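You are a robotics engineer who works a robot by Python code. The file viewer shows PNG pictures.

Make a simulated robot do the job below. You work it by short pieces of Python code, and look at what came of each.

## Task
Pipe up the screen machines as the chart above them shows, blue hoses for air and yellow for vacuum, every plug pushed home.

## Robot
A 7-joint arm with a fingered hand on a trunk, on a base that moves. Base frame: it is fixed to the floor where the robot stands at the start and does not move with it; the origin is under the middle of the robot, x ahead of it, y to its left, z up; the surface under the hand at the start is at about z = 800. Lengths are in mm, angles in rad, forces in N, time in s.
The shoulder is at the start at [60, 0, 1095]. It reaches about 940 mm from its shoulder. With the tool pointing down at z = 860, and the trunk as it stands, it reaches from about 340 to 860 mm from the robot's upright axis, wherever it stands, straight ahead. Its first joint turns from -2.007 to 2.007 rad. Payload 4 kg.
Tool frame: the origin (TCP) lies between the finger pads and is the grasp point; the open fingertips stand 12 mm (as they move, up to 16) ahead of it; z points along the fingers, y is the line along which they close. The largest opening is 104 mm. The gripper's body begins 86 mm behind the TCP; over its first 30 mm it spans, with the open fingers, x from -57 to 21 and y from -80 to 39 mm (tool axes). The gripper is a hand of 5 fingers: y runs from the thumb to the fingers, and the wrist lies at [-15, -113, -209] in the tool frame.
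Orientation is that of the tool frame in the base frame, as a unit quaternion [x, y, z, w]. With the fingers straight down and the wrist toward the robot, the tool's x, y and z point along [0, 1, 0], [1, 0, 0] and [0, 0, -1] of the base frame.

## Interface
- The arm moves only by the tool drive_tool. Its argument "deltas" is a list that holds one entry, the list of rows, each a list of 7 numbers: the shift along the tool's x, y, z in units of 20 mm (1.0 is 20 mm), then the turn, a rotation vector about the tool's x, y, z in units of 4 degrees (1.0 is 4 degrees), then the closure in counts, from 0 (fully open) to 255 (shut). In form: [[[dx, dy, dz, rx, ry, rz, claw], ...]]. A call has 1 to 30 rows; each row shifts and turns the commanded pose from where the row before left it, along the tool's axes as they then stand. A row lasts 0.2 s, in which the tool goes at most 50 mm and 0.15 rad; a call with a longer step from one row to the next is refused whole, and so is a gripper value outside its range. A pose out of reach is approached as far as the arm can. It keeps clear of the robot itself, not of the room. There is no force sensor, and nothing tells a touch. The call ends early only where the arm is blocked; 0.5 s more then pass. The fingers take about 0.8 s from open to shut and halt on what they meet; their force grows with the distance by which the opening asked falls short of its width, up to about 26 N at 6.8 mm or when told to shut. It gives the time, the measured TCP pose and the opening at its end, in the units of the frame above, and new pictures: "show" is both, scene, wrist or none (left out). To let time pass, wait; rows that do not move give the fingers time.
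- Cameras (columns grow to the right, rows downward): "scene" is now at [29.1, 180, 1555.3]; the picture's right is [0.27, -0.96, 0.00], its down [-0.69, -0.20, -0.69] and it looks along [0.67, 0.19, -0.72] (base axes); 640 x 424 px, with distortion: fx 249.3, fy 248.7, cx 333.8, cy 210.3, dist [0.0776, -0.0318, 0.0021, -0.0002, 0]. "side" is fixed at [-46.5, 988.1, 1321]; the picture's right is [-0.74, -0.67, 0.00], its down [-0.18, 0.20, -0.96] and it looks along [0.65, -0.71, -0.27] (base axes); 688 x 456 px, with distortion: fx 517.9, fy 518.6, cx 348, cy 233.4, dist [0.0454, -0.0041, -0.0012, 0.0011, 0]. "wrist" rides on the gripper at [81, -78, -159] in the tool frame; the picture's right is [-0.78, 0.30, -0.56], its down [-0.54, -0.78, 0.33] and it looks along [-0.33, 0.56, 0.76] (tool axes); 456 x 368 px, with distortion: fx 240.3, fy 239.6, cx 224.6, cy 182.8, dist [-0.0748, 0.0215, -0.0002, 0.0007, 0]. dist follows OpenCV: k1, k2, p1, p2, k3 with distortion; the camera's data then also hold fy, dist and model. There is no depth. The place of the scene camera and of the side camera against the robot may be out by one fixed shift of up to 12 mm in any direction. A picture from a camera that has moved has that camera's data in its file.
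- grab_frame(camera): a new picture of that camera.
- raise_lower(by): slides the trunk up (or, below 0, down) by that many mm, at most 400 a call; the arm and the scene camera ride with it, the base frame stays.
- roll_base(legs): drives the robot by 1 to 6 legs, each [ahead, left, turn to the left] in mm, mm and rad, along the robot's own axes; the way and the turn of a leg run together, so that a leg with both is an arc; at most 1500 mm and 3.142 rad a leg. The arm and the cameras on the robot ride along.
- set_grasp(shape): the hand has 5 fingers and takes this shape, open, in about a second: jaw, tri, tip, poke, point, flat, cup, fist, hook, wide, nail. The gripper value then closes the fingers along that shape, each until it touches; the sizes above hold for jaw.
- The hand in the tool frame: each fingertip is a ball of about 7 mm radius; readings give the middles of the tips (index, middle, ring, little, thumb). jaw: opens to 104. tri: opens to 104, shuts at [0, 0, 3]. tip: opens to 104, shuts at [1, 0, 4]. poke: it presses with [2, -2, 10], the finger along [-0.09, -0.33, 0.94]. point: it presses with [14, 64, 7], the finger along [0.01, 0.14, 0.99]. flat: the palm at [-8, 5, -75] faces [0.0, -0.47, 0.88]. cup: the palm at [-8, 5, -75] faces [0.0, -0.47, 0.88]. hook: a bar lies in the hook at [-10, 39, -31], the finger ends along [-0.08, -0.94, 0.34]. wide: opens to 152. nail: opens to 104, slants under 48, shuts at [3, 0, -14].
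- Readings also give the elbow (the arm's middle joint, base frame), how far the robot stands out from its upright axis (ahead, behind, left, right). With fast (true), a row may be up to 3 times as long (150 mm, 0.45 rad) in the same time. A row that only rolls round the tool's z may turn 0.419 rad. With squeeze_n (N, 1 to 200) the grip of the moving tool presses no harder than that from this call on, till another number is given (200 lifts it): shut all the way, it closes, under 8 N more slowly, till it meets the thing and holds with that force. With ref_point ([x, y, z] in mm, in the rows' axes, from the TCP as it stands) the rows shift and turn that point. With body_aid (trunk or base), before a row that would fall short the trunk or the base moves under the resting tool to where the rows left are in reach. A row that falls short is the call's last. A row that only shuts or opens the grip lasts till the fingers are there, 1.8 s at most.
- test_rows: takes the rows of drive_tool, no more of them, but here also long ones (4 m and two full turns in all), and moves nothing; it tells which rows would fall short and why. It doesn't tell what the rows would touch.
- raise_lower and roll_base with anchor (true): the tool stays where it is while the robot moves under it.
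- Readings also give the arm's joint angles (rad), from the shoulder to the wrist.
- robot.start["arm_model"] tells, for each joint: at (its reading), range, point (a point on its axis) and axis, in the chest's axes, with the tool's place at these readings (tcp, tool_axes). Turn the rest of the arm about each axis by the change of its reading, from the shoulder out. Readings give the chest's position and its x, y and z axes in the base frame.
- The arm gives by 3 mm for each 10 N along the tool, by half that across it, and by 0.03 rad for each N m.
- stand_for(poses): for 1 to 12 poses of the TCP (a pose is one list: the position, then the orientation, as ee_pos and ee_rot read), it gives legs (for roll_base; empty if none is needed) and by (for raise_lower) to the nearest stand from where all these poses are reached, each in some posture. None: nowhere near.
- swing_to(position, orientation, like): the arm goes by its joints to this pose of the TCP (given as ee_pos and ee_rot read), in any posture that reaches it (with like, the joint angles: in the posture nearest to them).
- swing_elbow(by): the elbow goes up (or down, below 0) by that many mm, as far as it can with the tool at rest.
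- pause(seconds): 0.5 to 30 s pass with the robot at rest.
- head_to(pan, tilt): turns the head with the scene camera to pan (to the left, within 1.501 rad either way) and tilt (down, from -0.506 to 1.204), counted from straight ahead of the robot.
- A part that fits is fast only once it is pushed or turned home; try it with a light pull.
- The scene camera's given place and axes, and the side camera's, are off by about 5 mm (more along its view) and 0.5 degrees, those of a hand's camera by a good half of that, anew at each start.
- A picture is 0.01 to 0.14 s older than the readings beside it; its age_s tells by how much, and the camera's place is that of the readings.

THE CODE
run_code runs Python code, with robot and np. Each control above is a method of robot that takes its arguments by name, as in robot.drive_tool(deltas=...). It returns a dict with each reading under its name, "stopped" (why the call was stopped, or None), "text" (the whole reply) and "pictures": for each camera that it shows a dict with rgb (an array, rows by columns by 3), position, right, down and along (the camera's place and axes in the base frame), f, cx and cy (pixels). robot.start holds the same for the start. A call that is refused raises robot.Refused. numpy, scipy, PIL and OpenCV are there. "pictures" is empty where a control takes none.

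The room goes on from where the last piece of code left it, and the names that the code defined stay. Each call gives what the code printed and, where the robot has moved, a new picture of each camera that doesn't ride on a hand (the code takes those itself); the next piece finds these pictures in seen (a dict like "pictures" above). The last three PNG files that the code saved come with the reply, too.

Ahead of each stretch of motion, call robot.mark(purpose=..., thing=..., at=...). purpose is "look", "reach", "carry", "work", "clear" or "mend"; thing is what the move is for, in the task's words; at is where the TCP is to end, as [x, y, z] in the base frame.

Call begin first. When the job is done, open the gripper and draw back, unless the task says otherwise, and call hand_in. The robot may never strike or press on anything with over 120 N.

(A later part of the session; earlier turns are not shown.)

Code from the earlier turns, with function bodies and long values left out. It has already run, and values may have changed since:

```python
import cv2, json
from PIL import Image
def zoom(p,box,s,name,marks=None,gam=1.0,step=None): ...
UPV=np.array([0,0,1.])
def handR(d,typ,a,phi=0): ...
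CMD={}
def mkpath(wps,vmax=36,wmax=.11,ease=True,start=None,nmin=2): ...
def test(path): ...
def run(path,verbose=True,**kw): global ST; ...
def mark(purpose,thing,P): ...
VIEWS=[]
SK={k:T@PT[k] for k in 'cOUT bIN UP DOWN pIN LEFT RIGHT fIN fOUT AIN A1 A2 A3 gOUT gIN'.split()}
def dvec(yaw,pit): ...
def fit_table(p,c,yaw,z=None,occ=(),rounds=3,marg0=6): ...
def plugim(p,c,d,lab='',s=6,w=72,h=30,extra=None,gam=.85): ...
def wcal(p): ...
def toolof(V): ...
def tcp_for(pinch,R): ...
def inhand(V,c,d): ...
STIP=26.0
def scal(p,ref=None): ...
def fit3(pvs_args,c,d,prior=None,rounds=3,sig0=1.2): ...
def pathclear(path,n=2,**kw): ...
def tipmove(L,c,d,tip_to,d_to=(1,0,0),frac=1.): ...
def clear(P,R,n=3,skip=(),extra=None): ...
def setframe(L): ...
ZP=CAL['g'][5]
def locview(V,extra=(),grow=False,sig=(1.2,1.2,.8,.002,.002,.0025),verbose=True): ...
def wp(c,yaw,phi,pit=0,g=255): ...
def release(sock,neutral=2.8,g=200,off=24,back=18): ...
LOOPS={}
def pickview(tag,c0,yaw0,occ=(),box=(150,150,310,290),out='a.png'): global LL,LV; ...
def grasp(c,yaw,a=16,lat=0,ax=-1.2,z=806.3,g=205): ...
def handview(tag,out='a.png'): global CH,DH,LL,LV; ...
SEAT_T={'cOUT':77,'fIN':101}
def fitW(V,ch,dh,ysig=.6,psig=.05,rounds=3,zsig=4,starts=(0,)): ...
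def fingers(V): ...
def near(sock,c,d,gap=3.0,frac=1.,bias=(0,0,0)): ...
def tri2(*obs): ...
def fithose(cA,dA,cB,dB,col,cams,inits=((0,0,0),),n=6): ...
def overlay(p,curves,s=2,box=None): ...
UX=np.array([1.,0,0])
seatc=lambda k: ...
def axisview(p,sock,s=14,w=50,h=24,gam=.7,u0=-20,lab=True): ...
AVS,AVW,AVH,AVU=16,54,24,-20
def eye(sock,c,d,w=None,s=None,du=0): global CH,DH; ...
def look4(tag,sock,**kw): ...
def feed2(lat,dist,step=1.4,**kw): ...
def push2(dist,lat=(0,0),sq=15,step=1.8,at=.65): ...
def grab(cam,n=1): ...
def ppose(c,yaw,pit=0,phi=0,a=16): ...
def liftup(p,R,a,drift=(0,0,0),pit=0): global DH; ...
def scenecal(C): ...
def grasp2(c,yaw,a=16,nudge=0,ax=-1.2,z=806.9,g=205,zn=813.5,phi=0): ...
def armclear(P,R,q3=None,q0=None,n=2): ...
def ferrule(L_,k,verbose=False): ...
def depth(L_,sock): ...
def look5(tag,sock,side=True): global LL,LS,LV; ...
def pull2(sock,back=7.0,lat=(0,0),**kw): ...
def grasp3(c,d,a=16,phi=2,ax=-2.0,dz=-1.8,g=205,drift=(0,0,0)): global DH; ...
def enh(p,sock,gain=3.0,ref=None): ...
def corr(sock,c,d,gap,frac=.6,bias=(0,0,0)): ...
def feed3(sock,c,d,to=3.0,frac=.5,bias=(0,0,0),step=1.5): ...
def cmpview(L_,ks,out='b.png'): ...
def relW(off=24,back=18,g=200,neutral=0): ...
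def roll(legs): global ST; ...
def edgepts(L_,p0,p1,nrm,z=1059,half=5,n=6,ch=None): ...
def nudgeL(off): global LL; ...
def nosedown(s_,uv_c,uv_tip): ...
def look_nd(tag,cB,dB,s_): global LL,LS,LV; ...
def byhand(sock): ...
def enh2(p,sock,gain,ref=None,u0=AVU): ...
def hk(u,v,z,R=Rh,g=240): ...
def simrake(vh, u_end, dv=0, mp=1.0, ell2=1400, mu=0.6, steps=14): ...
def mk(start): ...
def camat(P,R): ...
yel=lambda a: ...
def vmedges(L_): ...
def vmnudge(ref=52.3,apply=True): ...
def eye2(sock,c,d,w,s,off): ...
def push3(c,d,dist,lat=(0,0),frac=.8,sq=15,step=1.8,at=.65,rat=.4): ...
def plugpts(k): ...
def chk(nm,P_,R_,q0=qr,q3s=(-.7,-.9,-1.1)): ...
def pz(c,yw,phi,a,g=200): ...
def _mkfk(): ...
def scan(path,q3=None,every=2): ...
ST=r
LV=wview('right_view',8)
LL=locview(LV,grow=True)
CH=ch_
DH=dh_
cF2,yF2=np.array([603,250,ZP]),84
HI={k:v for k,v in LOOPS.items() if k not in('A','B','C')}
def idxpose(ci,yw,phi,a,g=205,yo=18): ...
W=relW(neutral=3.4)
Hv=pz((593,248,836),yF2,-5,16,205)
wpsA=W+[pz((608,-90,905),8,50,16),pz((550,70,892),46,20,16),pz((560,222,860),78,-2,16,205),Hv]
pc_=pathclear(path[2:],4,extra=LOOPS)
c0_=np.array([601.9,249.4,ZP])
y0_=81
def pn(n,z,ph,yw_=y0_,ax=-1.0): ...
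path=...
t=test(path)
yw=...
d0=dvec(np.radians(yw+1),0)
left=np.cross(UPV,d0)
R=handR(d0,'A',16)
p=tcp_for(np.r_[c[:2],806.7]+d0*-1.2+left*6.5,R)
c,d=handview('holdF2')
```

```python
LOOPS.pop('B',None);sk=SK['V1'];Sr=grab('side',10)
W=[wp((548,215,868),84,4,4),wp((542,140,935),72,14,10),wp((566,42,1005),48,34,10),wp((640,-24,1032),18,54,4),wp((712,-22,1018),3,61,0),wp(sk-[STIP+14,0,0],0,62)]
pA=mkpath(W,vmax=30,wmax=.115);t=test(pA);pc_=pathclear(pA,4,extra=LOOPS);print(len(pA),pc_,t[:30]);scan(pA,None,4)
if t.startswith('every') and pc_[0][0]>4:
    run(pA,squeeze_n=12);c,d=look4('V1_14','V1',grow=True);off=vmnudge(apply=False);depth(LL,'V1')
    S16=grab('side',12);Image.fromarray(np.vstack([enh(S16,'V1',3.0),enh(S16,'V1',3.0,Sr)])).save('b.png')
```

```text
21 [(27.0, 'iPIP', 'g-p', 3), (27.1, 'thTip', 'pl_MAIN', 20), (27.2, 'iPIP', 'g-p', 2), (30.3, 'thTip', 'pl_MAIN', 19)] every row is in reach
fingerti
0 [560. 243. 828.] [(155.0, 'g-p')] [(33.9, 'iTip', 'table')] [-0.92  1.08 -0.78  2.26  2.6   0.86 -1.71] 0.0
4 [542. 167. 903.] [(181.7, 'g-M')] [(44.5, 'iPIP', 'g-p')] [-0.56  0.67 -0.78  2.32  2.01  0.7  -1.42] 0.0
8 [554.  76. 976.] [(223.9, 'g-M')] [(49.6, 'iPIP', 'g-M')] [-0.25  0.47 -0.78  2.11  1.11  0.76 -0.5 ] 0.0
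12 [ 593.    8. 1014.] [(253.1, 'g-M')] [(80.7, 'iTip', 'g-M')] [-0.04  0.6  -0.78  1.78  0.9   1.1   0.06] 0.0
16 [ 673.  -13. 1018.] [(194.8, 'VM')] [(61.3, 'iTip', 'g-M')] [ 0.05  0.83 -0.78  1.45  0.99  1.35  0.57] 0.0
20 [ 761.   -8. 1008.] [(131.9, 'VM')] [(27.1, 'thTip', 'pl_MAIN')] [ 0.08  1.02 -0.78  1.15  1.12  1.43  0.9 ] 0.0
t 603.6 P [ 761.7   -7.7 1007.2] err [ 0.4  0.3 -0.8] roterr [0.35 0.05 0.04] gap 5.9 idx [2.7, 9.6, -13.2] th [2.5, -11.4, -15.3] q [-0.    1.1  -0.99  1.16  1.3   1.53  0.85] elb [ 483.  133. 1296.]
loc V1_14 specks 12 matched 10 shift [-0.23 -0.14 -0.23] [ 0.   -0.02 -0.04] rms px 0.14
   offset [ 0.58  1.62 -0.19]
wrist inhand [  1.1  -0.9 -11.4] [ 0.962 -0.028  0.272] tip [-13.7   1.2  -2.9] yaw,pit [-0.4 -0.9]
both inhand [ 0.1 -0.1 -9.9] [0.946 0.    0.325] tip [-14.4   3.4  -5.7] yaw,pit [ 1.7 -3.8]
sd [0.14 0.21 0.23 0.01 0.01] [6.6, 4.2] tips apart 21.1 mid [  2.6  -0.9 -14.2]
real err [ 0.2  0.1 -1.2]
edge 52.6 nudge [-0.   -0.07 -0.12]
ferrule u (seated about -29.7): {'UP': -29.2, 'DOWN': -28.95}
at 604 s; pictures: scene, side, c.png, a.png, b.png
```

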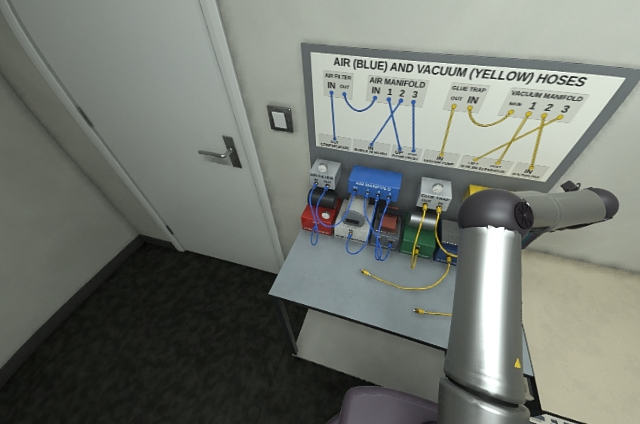

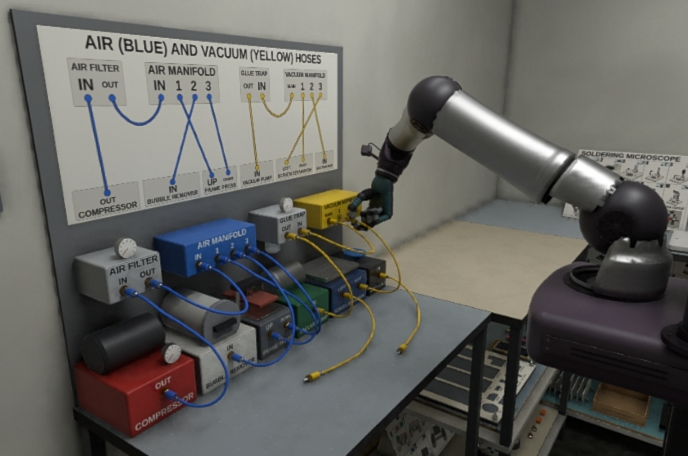

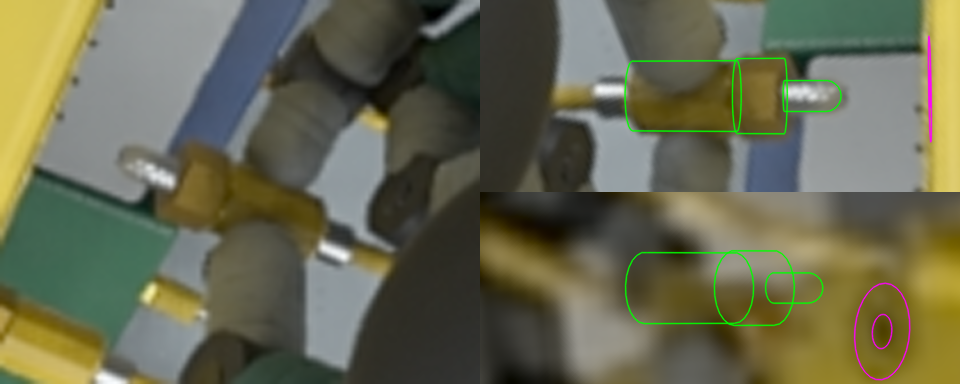

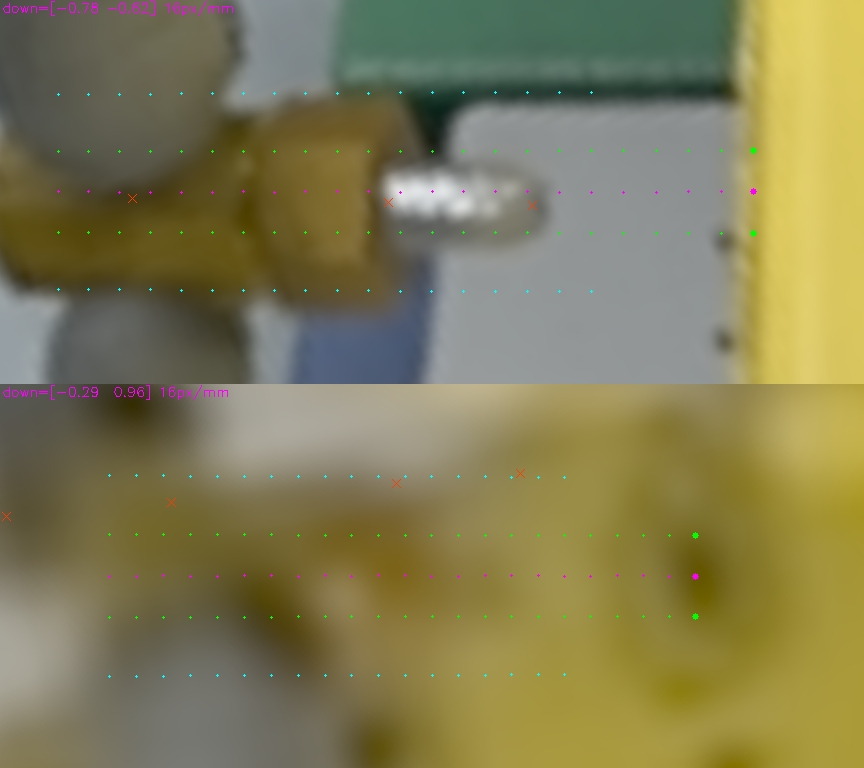

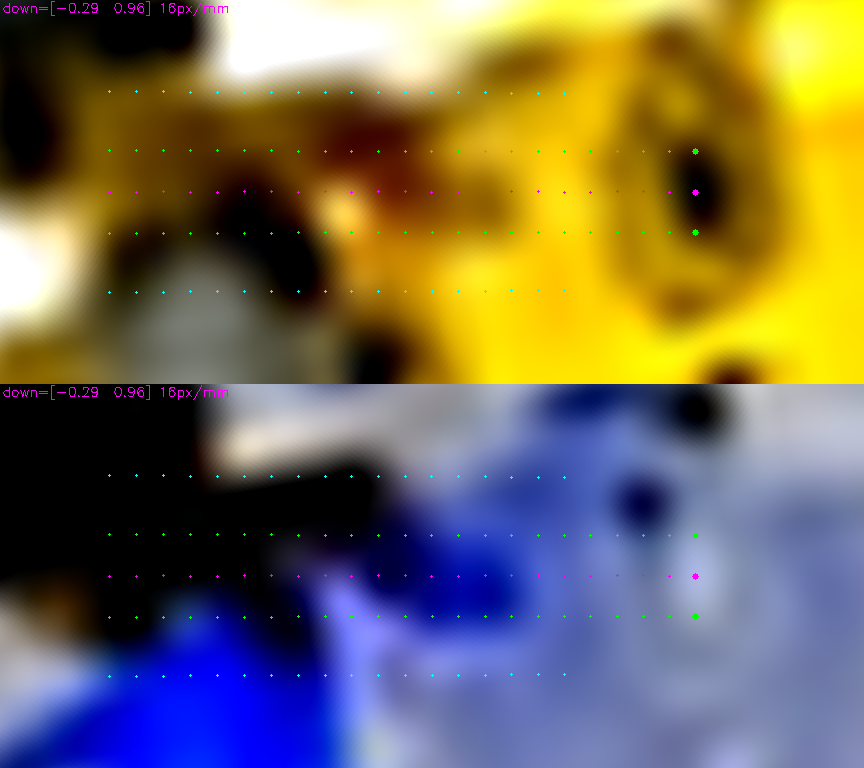

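```python
S16=grab('side',24)
Image.fromarray(np.vstack([enh2(S16,'V1',2.4,None,u0=AVU-22),enh2(S16,'V1',2.4,None,u0=AVU)])).save('a.png')
zoom(S16,(325,200,385,240),15,'b.png',gam=.7)
cw,dw,sd_,e=fitW(LL,np.array([1.1,-.9,-11.4]),np.array([.985,-.06,.16]),rounds=4,psig=.12);print(inhand(LL,cw,dw),e,np.round(cw+dw*STIP-SK['V1'],1))
c,d=eye('V1',cw,dw,w=((130,196),(530,208)),s=((174,550),(490,589)))
```

```text
(array([  1.12936221,  -0.83569922, -11.01716671]), array([ 0.9837967 , -0.07650396,  0.16214561])) [6.8] [-13.8  -0.5  -0.7]
eye tip [-13.8  -1.7   0.5] yaw,pit [-5.4  4.2] inhand [  1.5  -1.5 -12.4] [ 0.985 -0.068  0.156]
at 604 s; pictures: a.png, b.png
```

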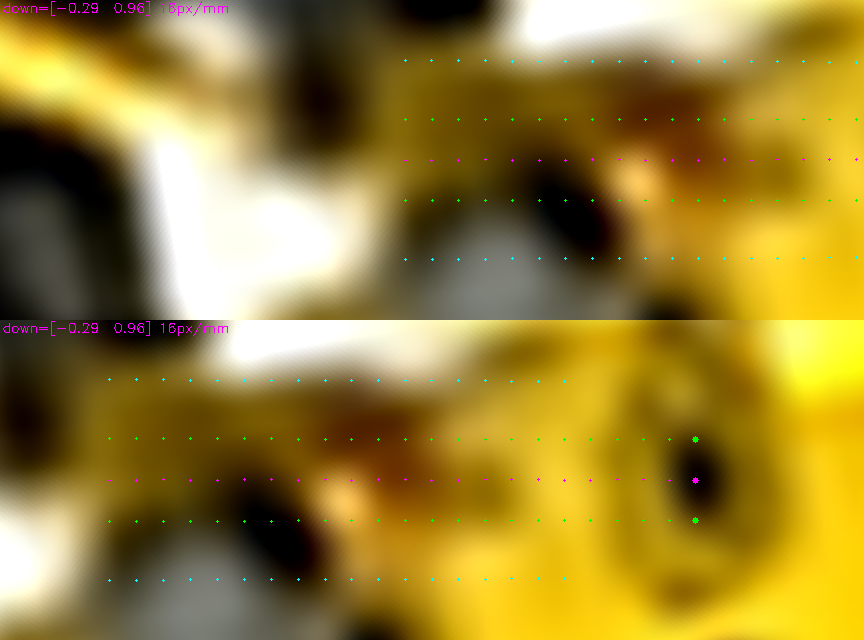

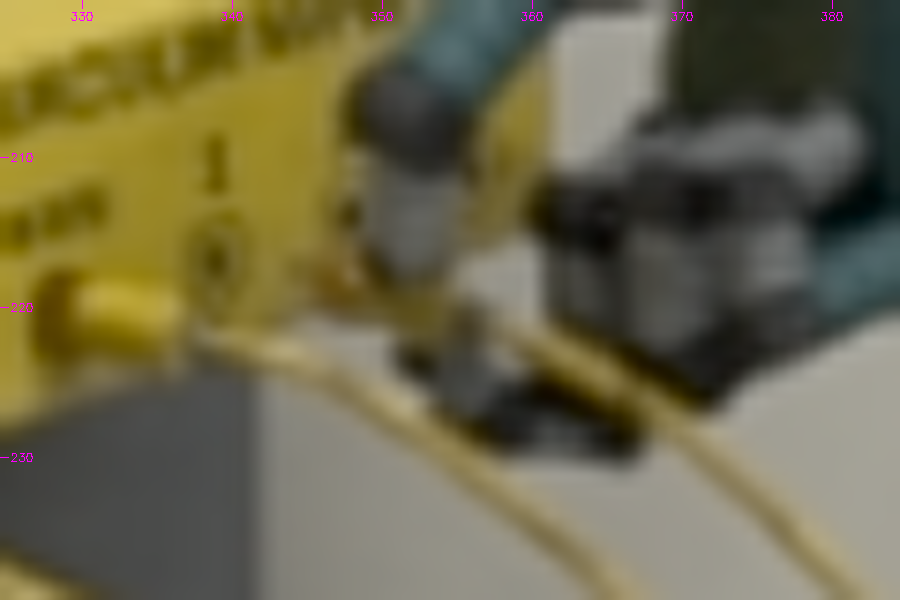

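```python
CH0,DH0=CH.copy(),DH.copy()
P1,R1=tipmove(LL,c,d,SK['V1']+[12.8,0,0],frac=.8);print(clear(P1-(CMD['P']-toolof(LL)[0]),R1,5,extra=LOOPS))
mark('work','push the yellow plug home in vacuum manifold 1',SK['V1']-[16,-10,6])
near('V1',c,d,gap=3.2,frac=.8,bias=(0,0,0.1));c,d=look4('V1_3','V1',grow=True);byhand('V1');off=vmnudge(apply=False)
S16=grab('side',12);Image.fromarray(np.vstack([enh(S16,'V1',3.0),enh(S16,'V1',3.0,Sr)])).save('b.png')
Image.fromarray(axisview(wcal(LL),'MAIN',s=AVS,w=AVW,h=18,gam=.7,u0=AVU)).save('c.png')
```

```text
[(0.6, 'thIP', 'VM'), (3.8, 'thMid', 'VM'), (4.5, 'thTip', 'VM'), (4.8, 'iDIP', 'VM'), (4.9, 'iTip', 'VM')]
[(16.8, 'thIP', 'VM', 3), (19.1, 'thIP', 'VM', 2)]
t 604.9 P [ 772.7   -7.5 1009. ] err [ 2.2  0.7 -0. ] roterr [ 0.1  -0.05 -0.21] gap 5.9 idx [2.7, 9.6, -13.2] th [2.5, -11.4, -15.3] q [ 0.05  1.14 -0.97  1.    1.25  1.61  0.9 ] elb [ 487.  116. 1277.]
loc V1_3 specks 6 matched 6 shift [-0.05 -0.21 -0.14] [ 0.   -0.01 -0.06] rms px 0.13
   offset [-0.67  0.85 -0.19]
wrist inhand [  1.2  -0.9 -11. ] [ 0.984 -0.081  0.156] tip [-2.8  1.9 -0.8] yaw,pit [-0.9  1.6]
both inhand [  1.3  -0.9 -11. ] [ 0.982 -0.072  0.177] tip [-2.7  2.2 -1.2] yaw,pit [-0.1  0.6]
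sd [0.19 0.28 0.32 0.02 0.02] [4.4, 5.1] tips apart 21.1 mid [  2.6  -0.9 -14.2]
real err [ 0.7  1.  -1.3]
tip by kept in-hand pose [-2.7  0.8  0.1]
edge 51.9 nudge [0.   0.09 0.17]
at 605 s; pictures: scene, side, a.png, b.png, c.png
```

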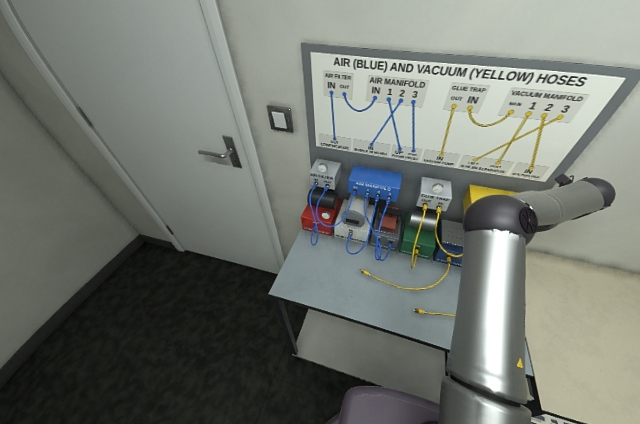

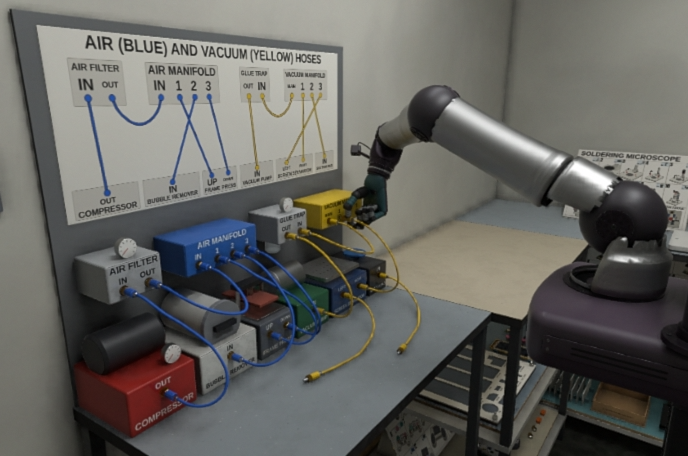

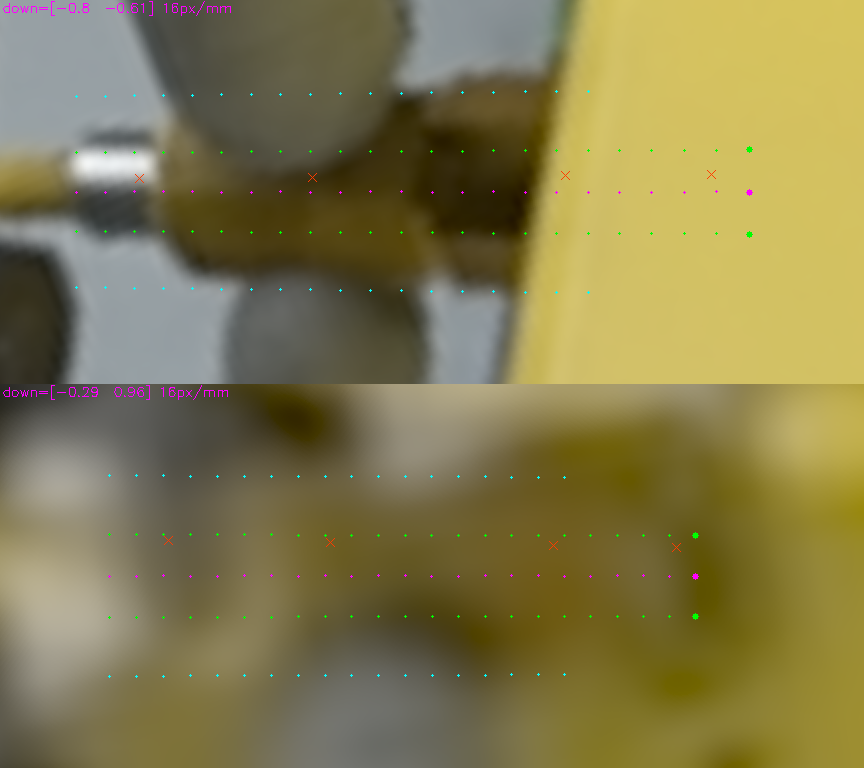

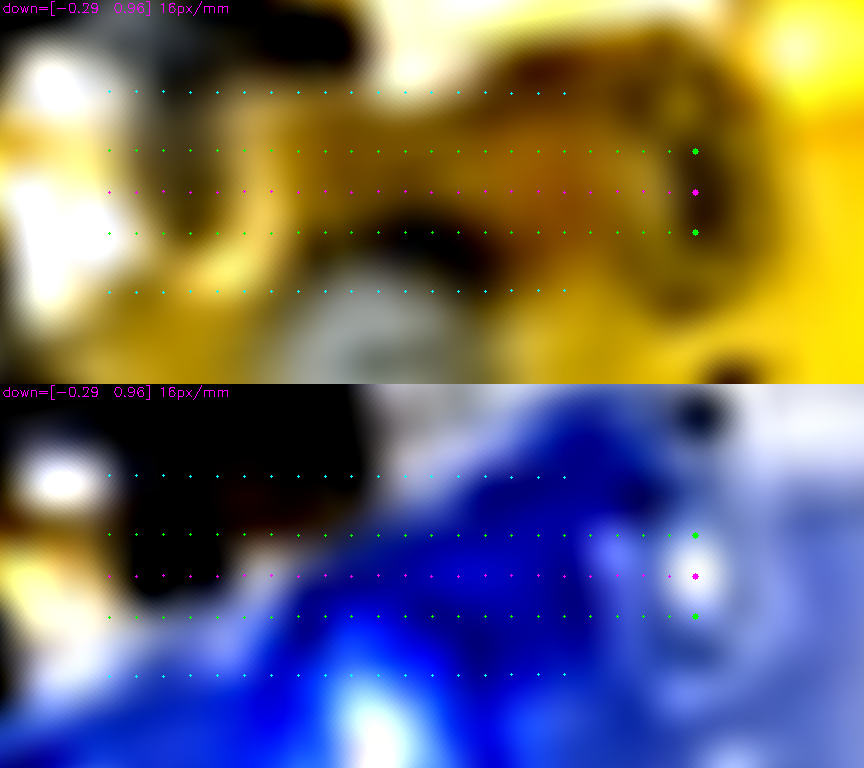

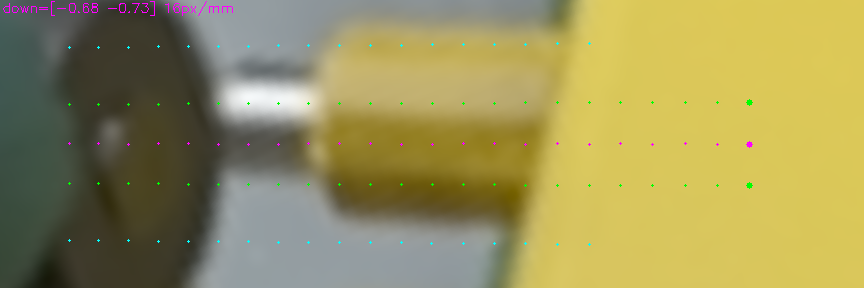

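```python
feed2((-.6,.4),6.0);look5('V1_f','V1');vmnudge(apply=False)
S16=grab('side',12);Image.fromarray(np.vstack([enh(S16,'V1',3.0)])).save('b.png')
Image.fromarray(axisview(wcal(LL),'MAIN',s=AVS,w=AVW,h=18,gam=.7,u0=AVU)).save('c.png')
```

```text
t 606.7 P [ 775.5   -8.9 1007.9] err [-1.  -0.1 -1.5] roterr [ 0.11  0.01 -0.3 ] gap 5.9 idx [4.0, 8.9, -13.2] th [2.7, -11.8, -14.8] q [ 0.06  1.15 -0.97  0.97  1.25  1.61  0.92] elb [ 490.  111. 1275.]
loc V1_f specks 6 matched 4 shift [ 0.11 -0.15 -0.  ] [-0.01 -0.   -0.04] rms px 0.16
   offset [-0.38  0.33 -0.06]
real err [-0.5  0.7 -1.3] tip by in-hand [ 2.1  1.3 -0.8]
seat -7.82 inhand [  0.9  -1.6 -12.5]
ferrule u (seated about -29.7): {'DOWN': -28.95}
edge 52.2 nudge [0.   0.02 0.04]
at 607 s; pictures: scene, side, a.png, b.png, c.png
```

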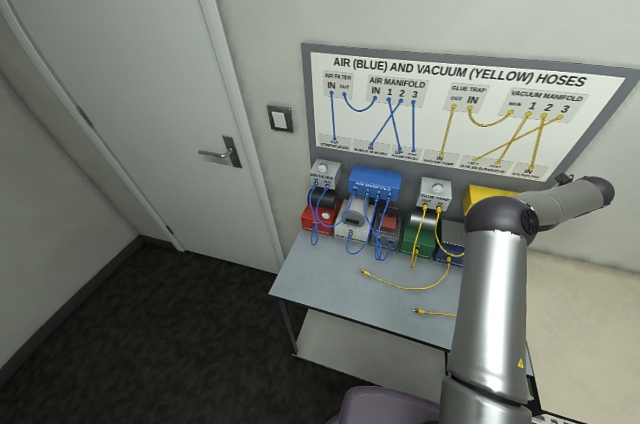

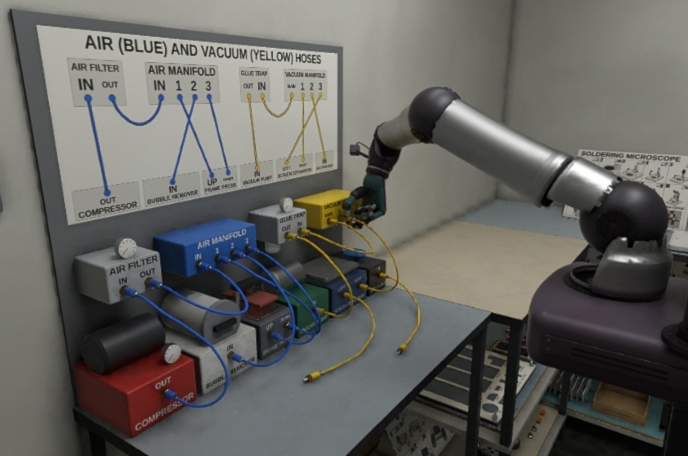

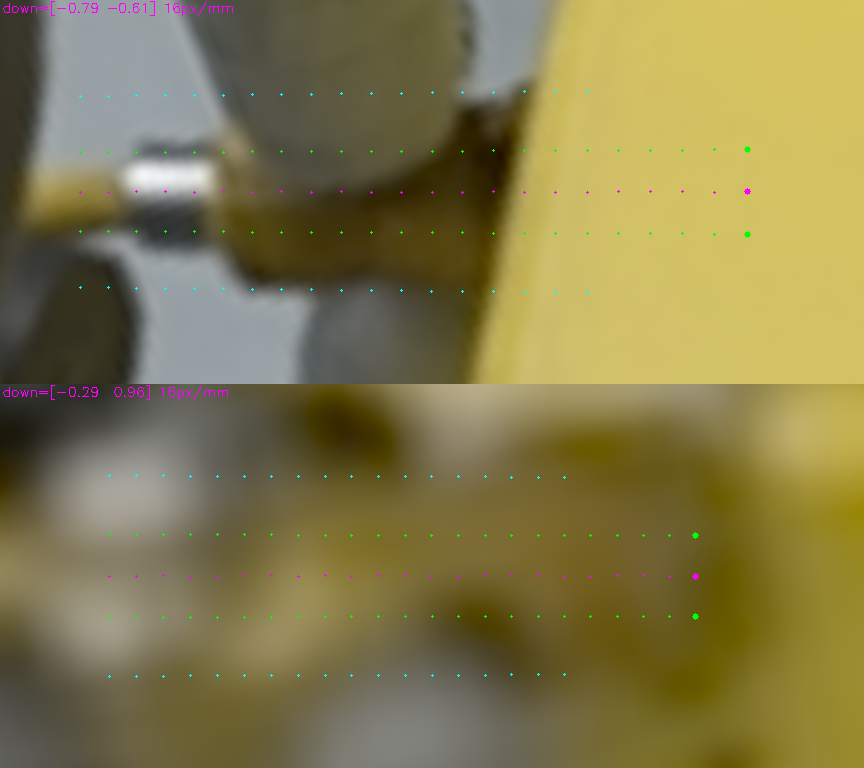

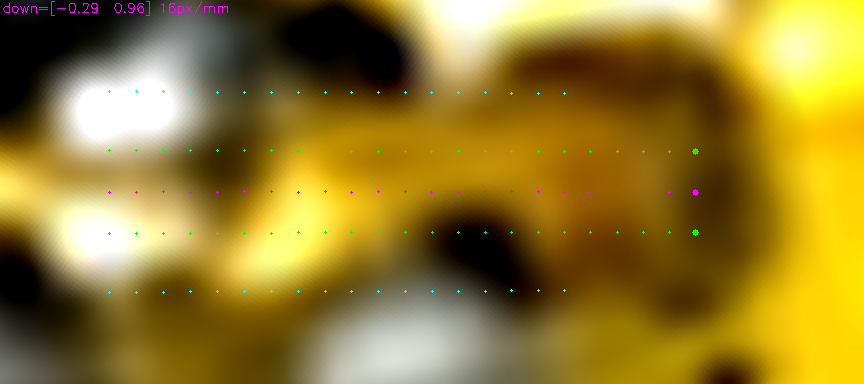

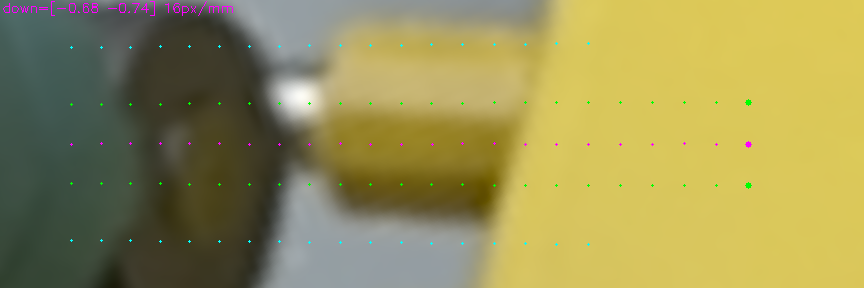

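```python
push2(12.6,(1.1,.9),sq=15);look5('V1_p','V1');vmnudge(apply=False)
print(clear(*toolof(LL),3,extra=LOOPS));Image.fromarray(np.vstack([axisview(wcal(LL),k,s=AVS,w=AVW,h=18,gam=.7,u0=AVU) for k in('V1','MAIN','gIN')])).save('b.png')
```

```text
t 608.5 P [ 784.2   -8.8 1008.2] err [-4.9 -1.1 -2.1] roterr [ 0.15  0.22 -0.44] gap 5.4 idx [6.2, 9.0, -12.6] th [1.5, -11.5, -15.6] q [ 0.08  1.17 -0.96  0.91  1.25  1.62  0.96] elb [ 495.  104. 1271.]
loc V1_p specks 6 matched 4 shift [-0.55 -0.29 -0.31] [ 0.   -0.05 -0.06] rms px 0.21
   offset [ 1.01 -0.66 -0.33]
real err [-4.1 -0.5 -0.9] tip by in-hand [11.1  1.1  0.3]
seat -0.16 inhand [ -0.5  -0.5 -12. ]
ferrule u (seated about -29.7): {'V1': -29.15}
edge 54.0 nudge [-0.   -0.38 -0.71]
[(2.0, 'thIP', 'VM'), (5.3, 'thMid', 'VM'), (6.2, 'thTip', 'VM')]
at 608 s; pictures: scene, side, a.png, b.png
```

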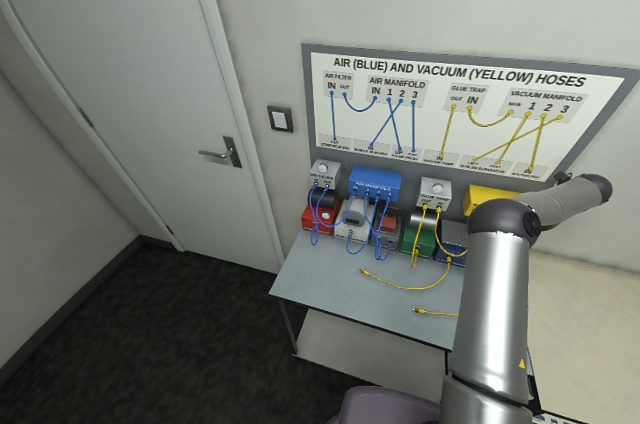

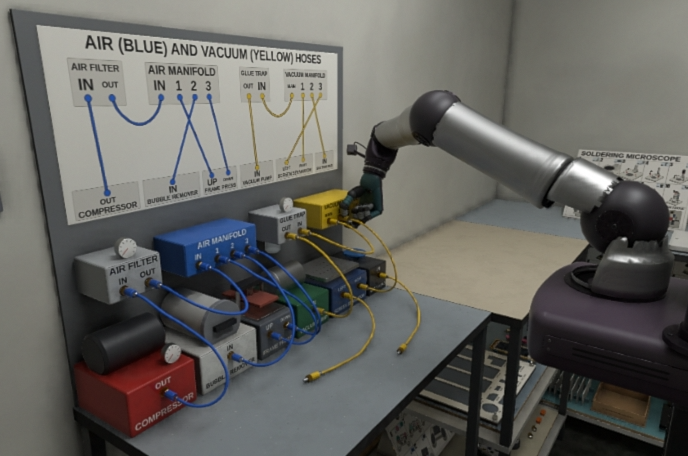

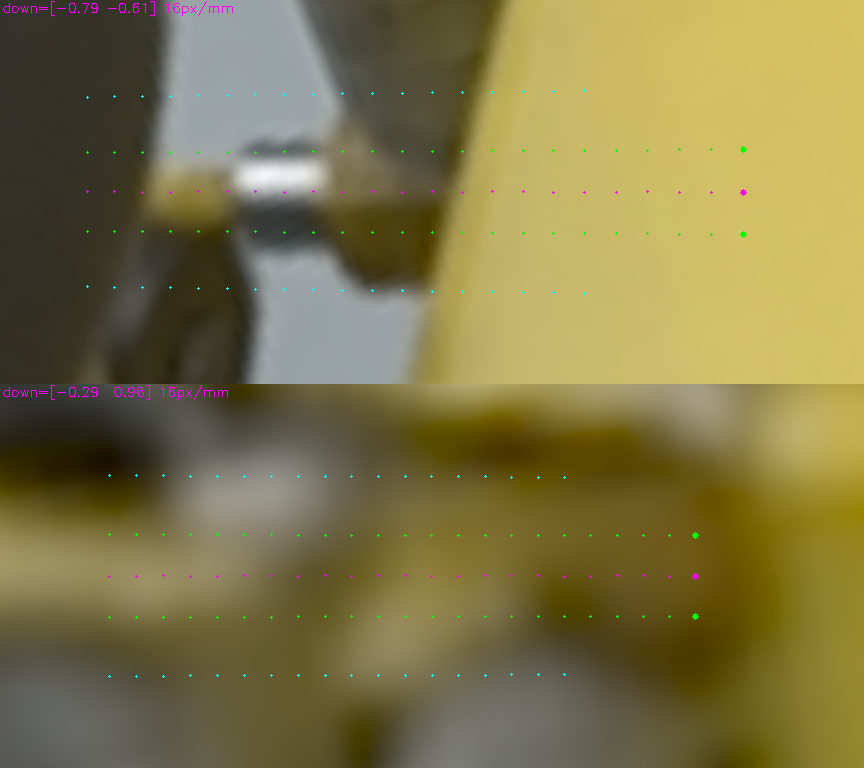

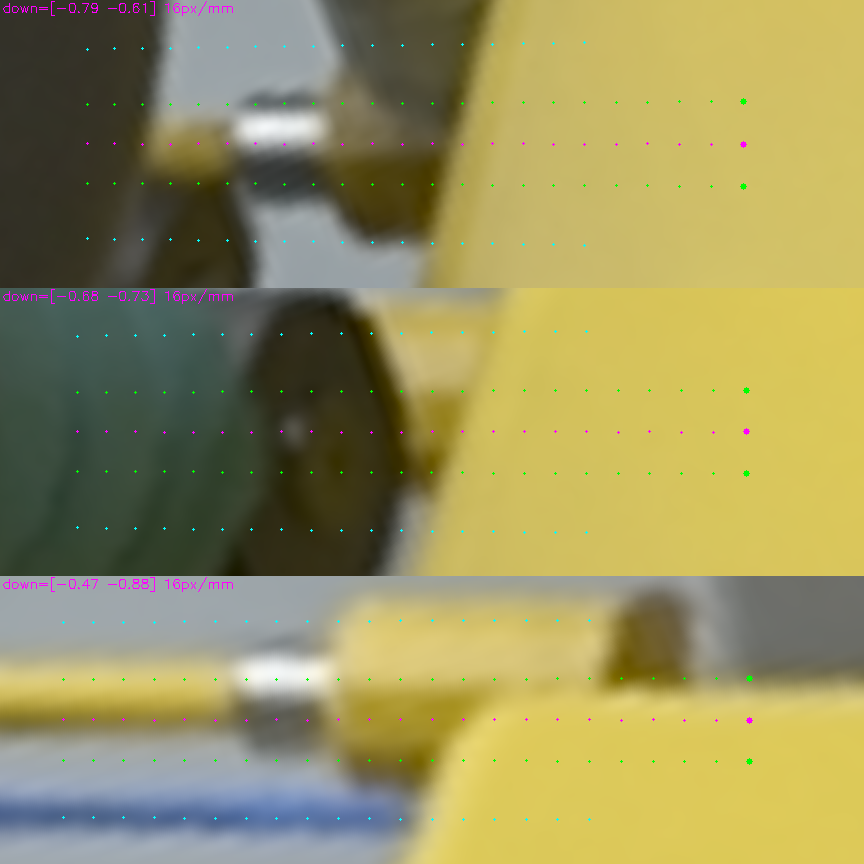

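```python
mark('work','yellow hose plug at vacuum manifold 1: light pull check',CMD['P']-[10,0,0])
pull2('V1',10.3,(-.5,-.2));Lq=locview(VIEWS[-1],verbose=False)
Image.fromarray(np.vstack([axisview(wcal(Lq),k,s=AVS,w=AVW,h=18,gam=.7,u0=AVU) for k in('V1','gIN')])).save('a.png')
C=grab('scene',3);S=grab('side',3);Cc=scenecal(C);s_=scal(S)
cF3,yF3,e=fit_table(s_,np.array([534,128,ZP]),np.radians(101),z=ZP,rounds=3,marg0=5);yF3=np.degrees(yF3);print(np.round(cF3,1),yF3,e)
cF1,yF1,e=fit_table(s_,np.array([618,320,ZP]),np.radians(73),z=ZP,rounds=3,marg0=6);yF1=np.degrees(yF1);print(np.round(cF1,1),yF1,e)
XB=fithose(seatc('RIGHT'),UX,seatc('V1'),UX,'y',[s_,wcal(Lq)],inits=((0,0,-20),(0,-30,-20),(0,30,-20)));print(np.round(XB[::5]))
Image.fromarray(np.hstack([overlay(s_,[XB],3,(280,190,440,390)),cv2.resize(overlay(wcal(Lq),[XB],2),(744,600))])).save('b.png')
```

```text
t 609.6 P [ 780.9   -8.6 1009.7] err [ 2.1 -0.4 -0.4] roterr [0.14 0.18 0.07] gap 5.4 idx [7.4, 8.3, -12.9] th [4.9, -11.4, -14.2] q [ 0.06  1.17 -0.99  0.95  1.27  1.63  0.93] elb [ 491.  111. 1273.]
seat pulled -1.48 tool moved [-4.27  1.31  0.44] real err [ 1.9  1.3 -0.3]
ferrule u (seated about -29.7): {'V1': -30.1}
[532.8 133.5 806.4] 96.55917804121863 4.316750120496394
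[615.1 318.5 806.4] 72.67943829534357 4.996091263876512
[[ 707.  -15.  850.]
 [ 687.  -11.  850.]
 [ 669.   -2.  855.]
 [ 644.    6.  868.]
 [ 626.   10.  886.]
 [ 623.    8.  905.]
 [ 635.    1.  924.]
 [ 656.  -11.  947.]
 [ 681.  -27.  971.]
 [ 712.  -38.  989.]
 [ 740.  -39. 1000.]
 [ 753.  -26. 1011.]]
at 610 s; pictures: scene, side, a.png, b.png
```

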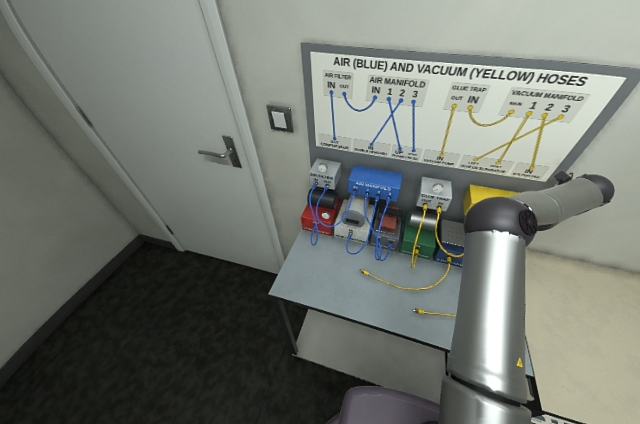

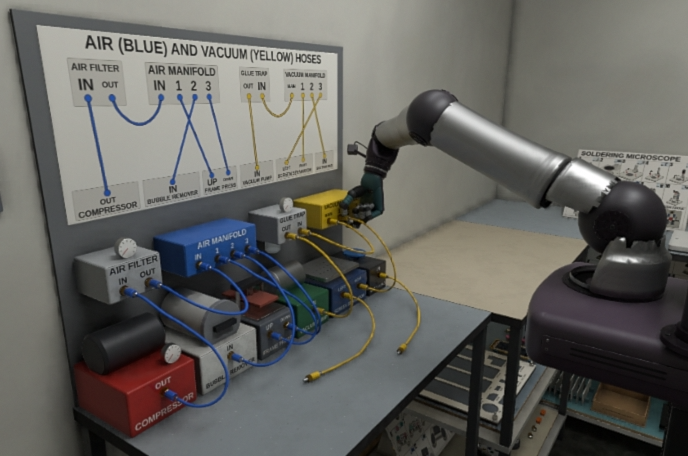

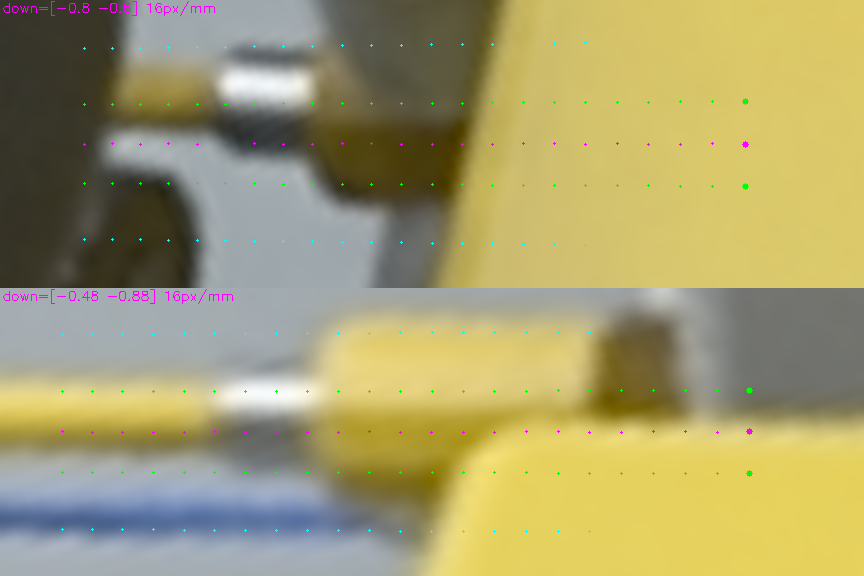

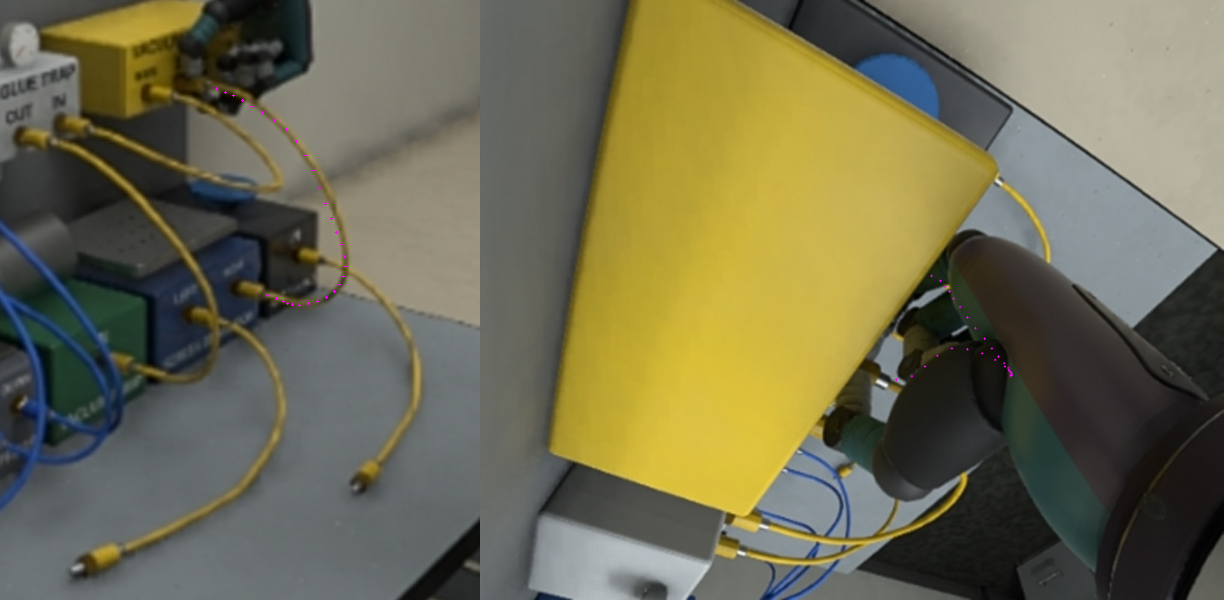

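```python
SEAT_T['V1']=ST['time'];LOOPS['pl_V1']=plugpts('V1')
XB2=LOOPS['g-p'][0][::-1].copy();XB2[:,1]=np.linspace(-15,-19,60)-np.sin(np.linspace(0,np.pi,60))*15
LOOPS['B']=(XB,2.5);LOOPS['B2']=(XB2,2.5)
W=relW(neutral=2.0);W[1]=(W[1][0]+[0,0,10],W[1][1],200)
Hv=pz((531,133,836),yF3,0,16,205)
wpsA=W+[pz((635,-45,1045),12,48,14),pz((548,25,975),50,20,16),pz((528,112,880),88,3,16,205),Hv]
path=mkpath(wpsA,vmax=38,wmax=.125,start=(CMD['P']+[2,0,0],CMD['R'],200))
t=test(path);pc_=pathclear(path[2:],4,extra=LOOPS);print(len(path),pc_,t[:100])
if t.startswith('every') and pc_[0][0]>8:
    mark('clear','let go of the plug in vacuum manifold 1',CMD['P']+[-20,-25,15])
    release('V1',neutral=2.0)
    mark('reach','free plug of the yellow hose from suction pad IN',ppose(np.r_[cF3[:2],807],yF3)[0])
    path=mkpath(wpsA,vmax=38,wmax=.125);run(path)
    c,yw=pickview('f3',cF3,yF3)
    Image.fromarray(cv2.resize(LV['rgb'],None,fx=2,fy=2,interpolation=cv2.INTER_CUBIC)).save('b.png')
```

```text
21 [(24.0, 'iDIP', 'B', 0), (26.5, 'iTip', 'C', 18), (32.9, 'iTip', 'C', 17), (33.3, 'iTip', 'B2', 1)] every row is in reach
fingertips at the last pose, as now bent (base frame): [[519.0, 204.0, 836.0],
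t 616.3 P [531.9 136.  822.8] err [0.3 1.1 1.5] roterr [ 0.21  0.03 -0.05] gap 19.5 idx [2.8, 16.9, -13.2] th [2.8, -18.3, -14.9] q [-0.4   1.06 -0.71  2.29  2.31  1.13 -2.14] elb [ 452.  250. 1310.]
loc f3 specks 38 matched 38 shift [ 0.2   0.09 -0.64] [ 0.1  -0.05  0.02] rms px 0.24
   offset [-0.03 -0.39 -0.77]
plug [532.3 135.8 806.4] yaw 105.1 rms 6.4
at 616 s; pictures: scene, side, a.png, b.png
```

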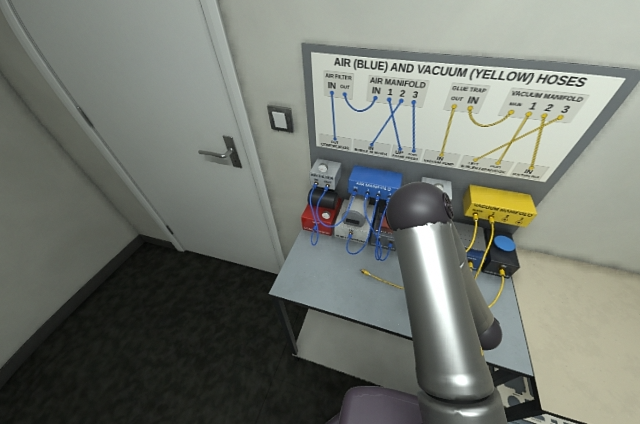

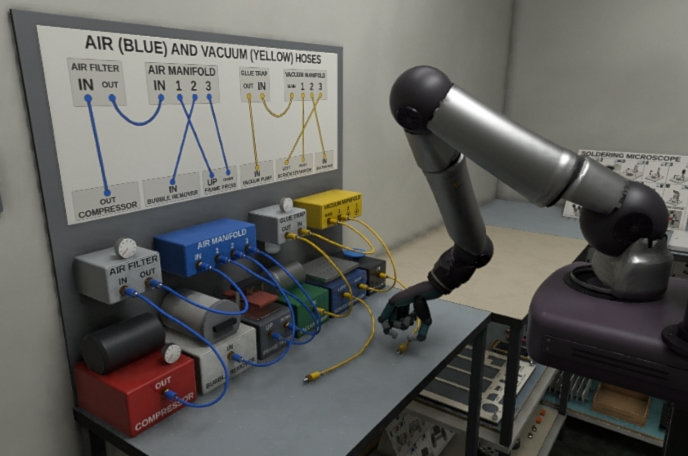

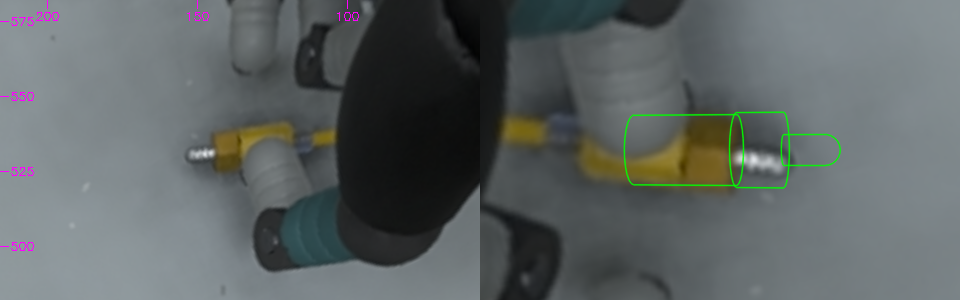

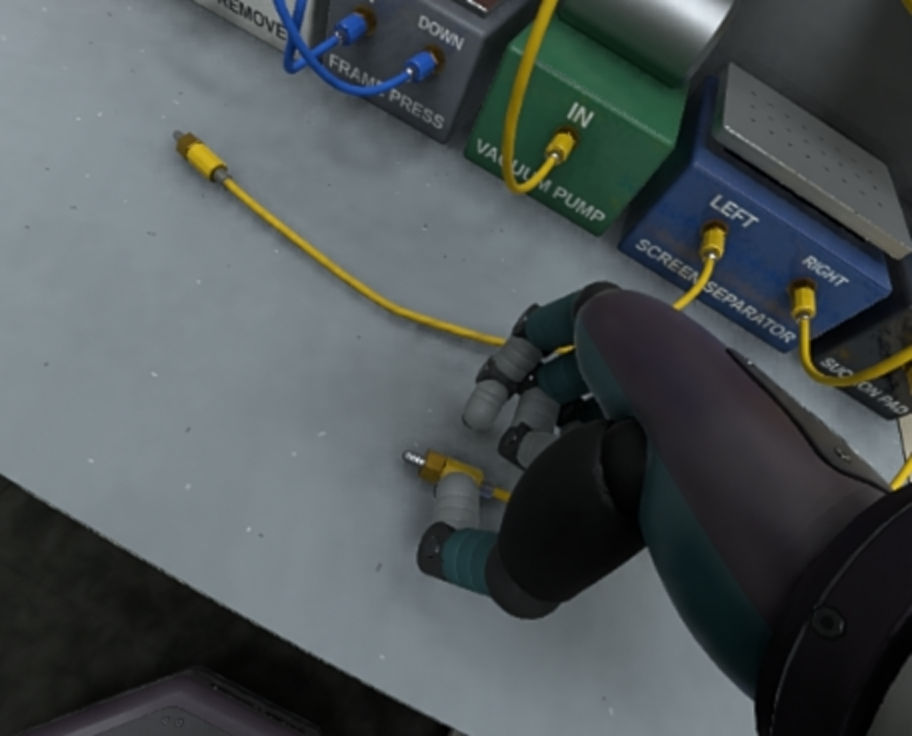

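```python
q=wcal(LL);S=grab('side',6);s_=scal(S)
c,yw,e=fit_table(q,np.array([533.8,127.8,ZP]),np.radians(99),z=ZP,occ=fingers(LL),rounds=3,marg0=3);print(np.round(c,1),np.degrees(yw),e)
c3,d3,sd_,e=fit3([(q,fingers(LL)),(s_,[])],c,dvec(yw,0),rounds=4,sig0=1.5);print(np.round(c3,1),np.round(np.degrees([np.arctan2(d3[1],d3[0]),np.arcsin(d3[2])]),1),e)
Image.fromarray(np.vstack([np.hstack([plugim(q,c,dvec(yw,0),s=6,w=80,h=40),plugim(s_,c,dvec(yw,0),s=6,w=80,h=40)]),np.hstack([plugim(q,c3,d3,s=6,w=80,h=40),plugim(s_,c3,d3,s=6,w=80,h=40)])])).save('a.png');yw=np.degrees(yw)
```

```text
[533.3 127.4 806.4] 98.80327450273919 4.482780931520147
[535.3 126.6 802.3] [97.8 -2.2] [4.3, 3.3]
at 616 s; pictures: a.png
```

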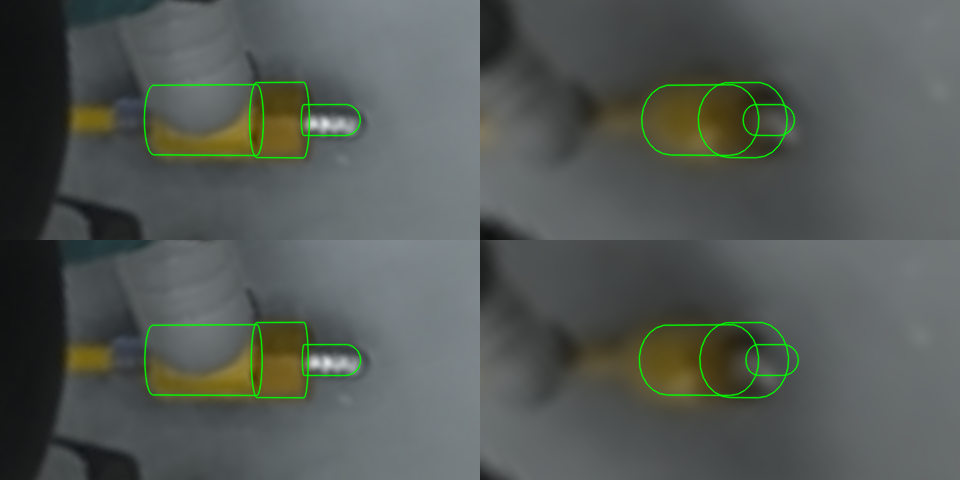

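```python
p,R=grasp(np.array([533.7,127.6,ZP]),98.3,a=17.5,ax=-1.8,z=806.6)
mark('carry','yellow hose plug to vacuum manifold 2',SK['V2']-[30,-12,8])
liftup(p,R,17.5,drift=(0,-4,0));c,d=handview('holdF3')
C=grab('scene',3);S=grab('side',3);Cc=scenecal(C);s_=scal(S)
XB=fithose(seatc('RIGHT'),UX,seatc('V1'),UX,'y',[s_,Cc],inits=((0,0,-20),(0,-30,-20)));print(np.round(XB[::5]))
Image.fromarray(np.hstack([overlay(s_,[XB],3,(280,190,440,390)),overlay(Cc,[XB],4,(420,190,540,340))])).save('b.png')
```

```text
[(3.0, 'rDIP', 'C', 4), (6.1, 'rDIP', 'C', 3)]
t 618.4 P [535.1 129.4 793.2] err [0.7 1.3 1.2] roterr [ 0.06  0.26 -0.16] gap 8.7 idx [2.3, 10.0, -12.9] th [3.0, -14.3, -14.9] q [-0.33  1.16 -0.67  2.21  2.31  1.19 -2.17] elb [ 473.  235. 1271.]
t 619.8 P [534.4 123.3 820.1] err [-0.  -0.8 -0.9] roterr [-0.1   0.42 -0.13] gap 7.2 idx [3.3, 9.4, -13.8] th [3.4, -12.2, -15.5] q [-0.34  1.08 -0.72  2.25  2.24  1.17 -2.13] elb [ 461.  235. 1301.]
inhand [  3.4  -1.4 -12. ] [ 0.955 -0.017  0.297] [3.9] mid [  3.4  -1.4 -14.6] apart 21.7
[[ 707.  -15.  850.]
 [ 702.  -23.  848.]
 [ 711.  -33.  849.]
 [ 704.  -31.  861.]
 [ 683.  -22.  886.]
 [ 658.  -11.  918.]
 [ 644.   -0.  946.]
 [ 645.    6.  968.]
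 [ 661.    6.  984.]
 [ 684.   -0.  998.]
 [ 711.  -10. 1008.]
 [ 743.  -17. 1014.]]
at 620 s; pictures: scene, side, a.png, b.png
```

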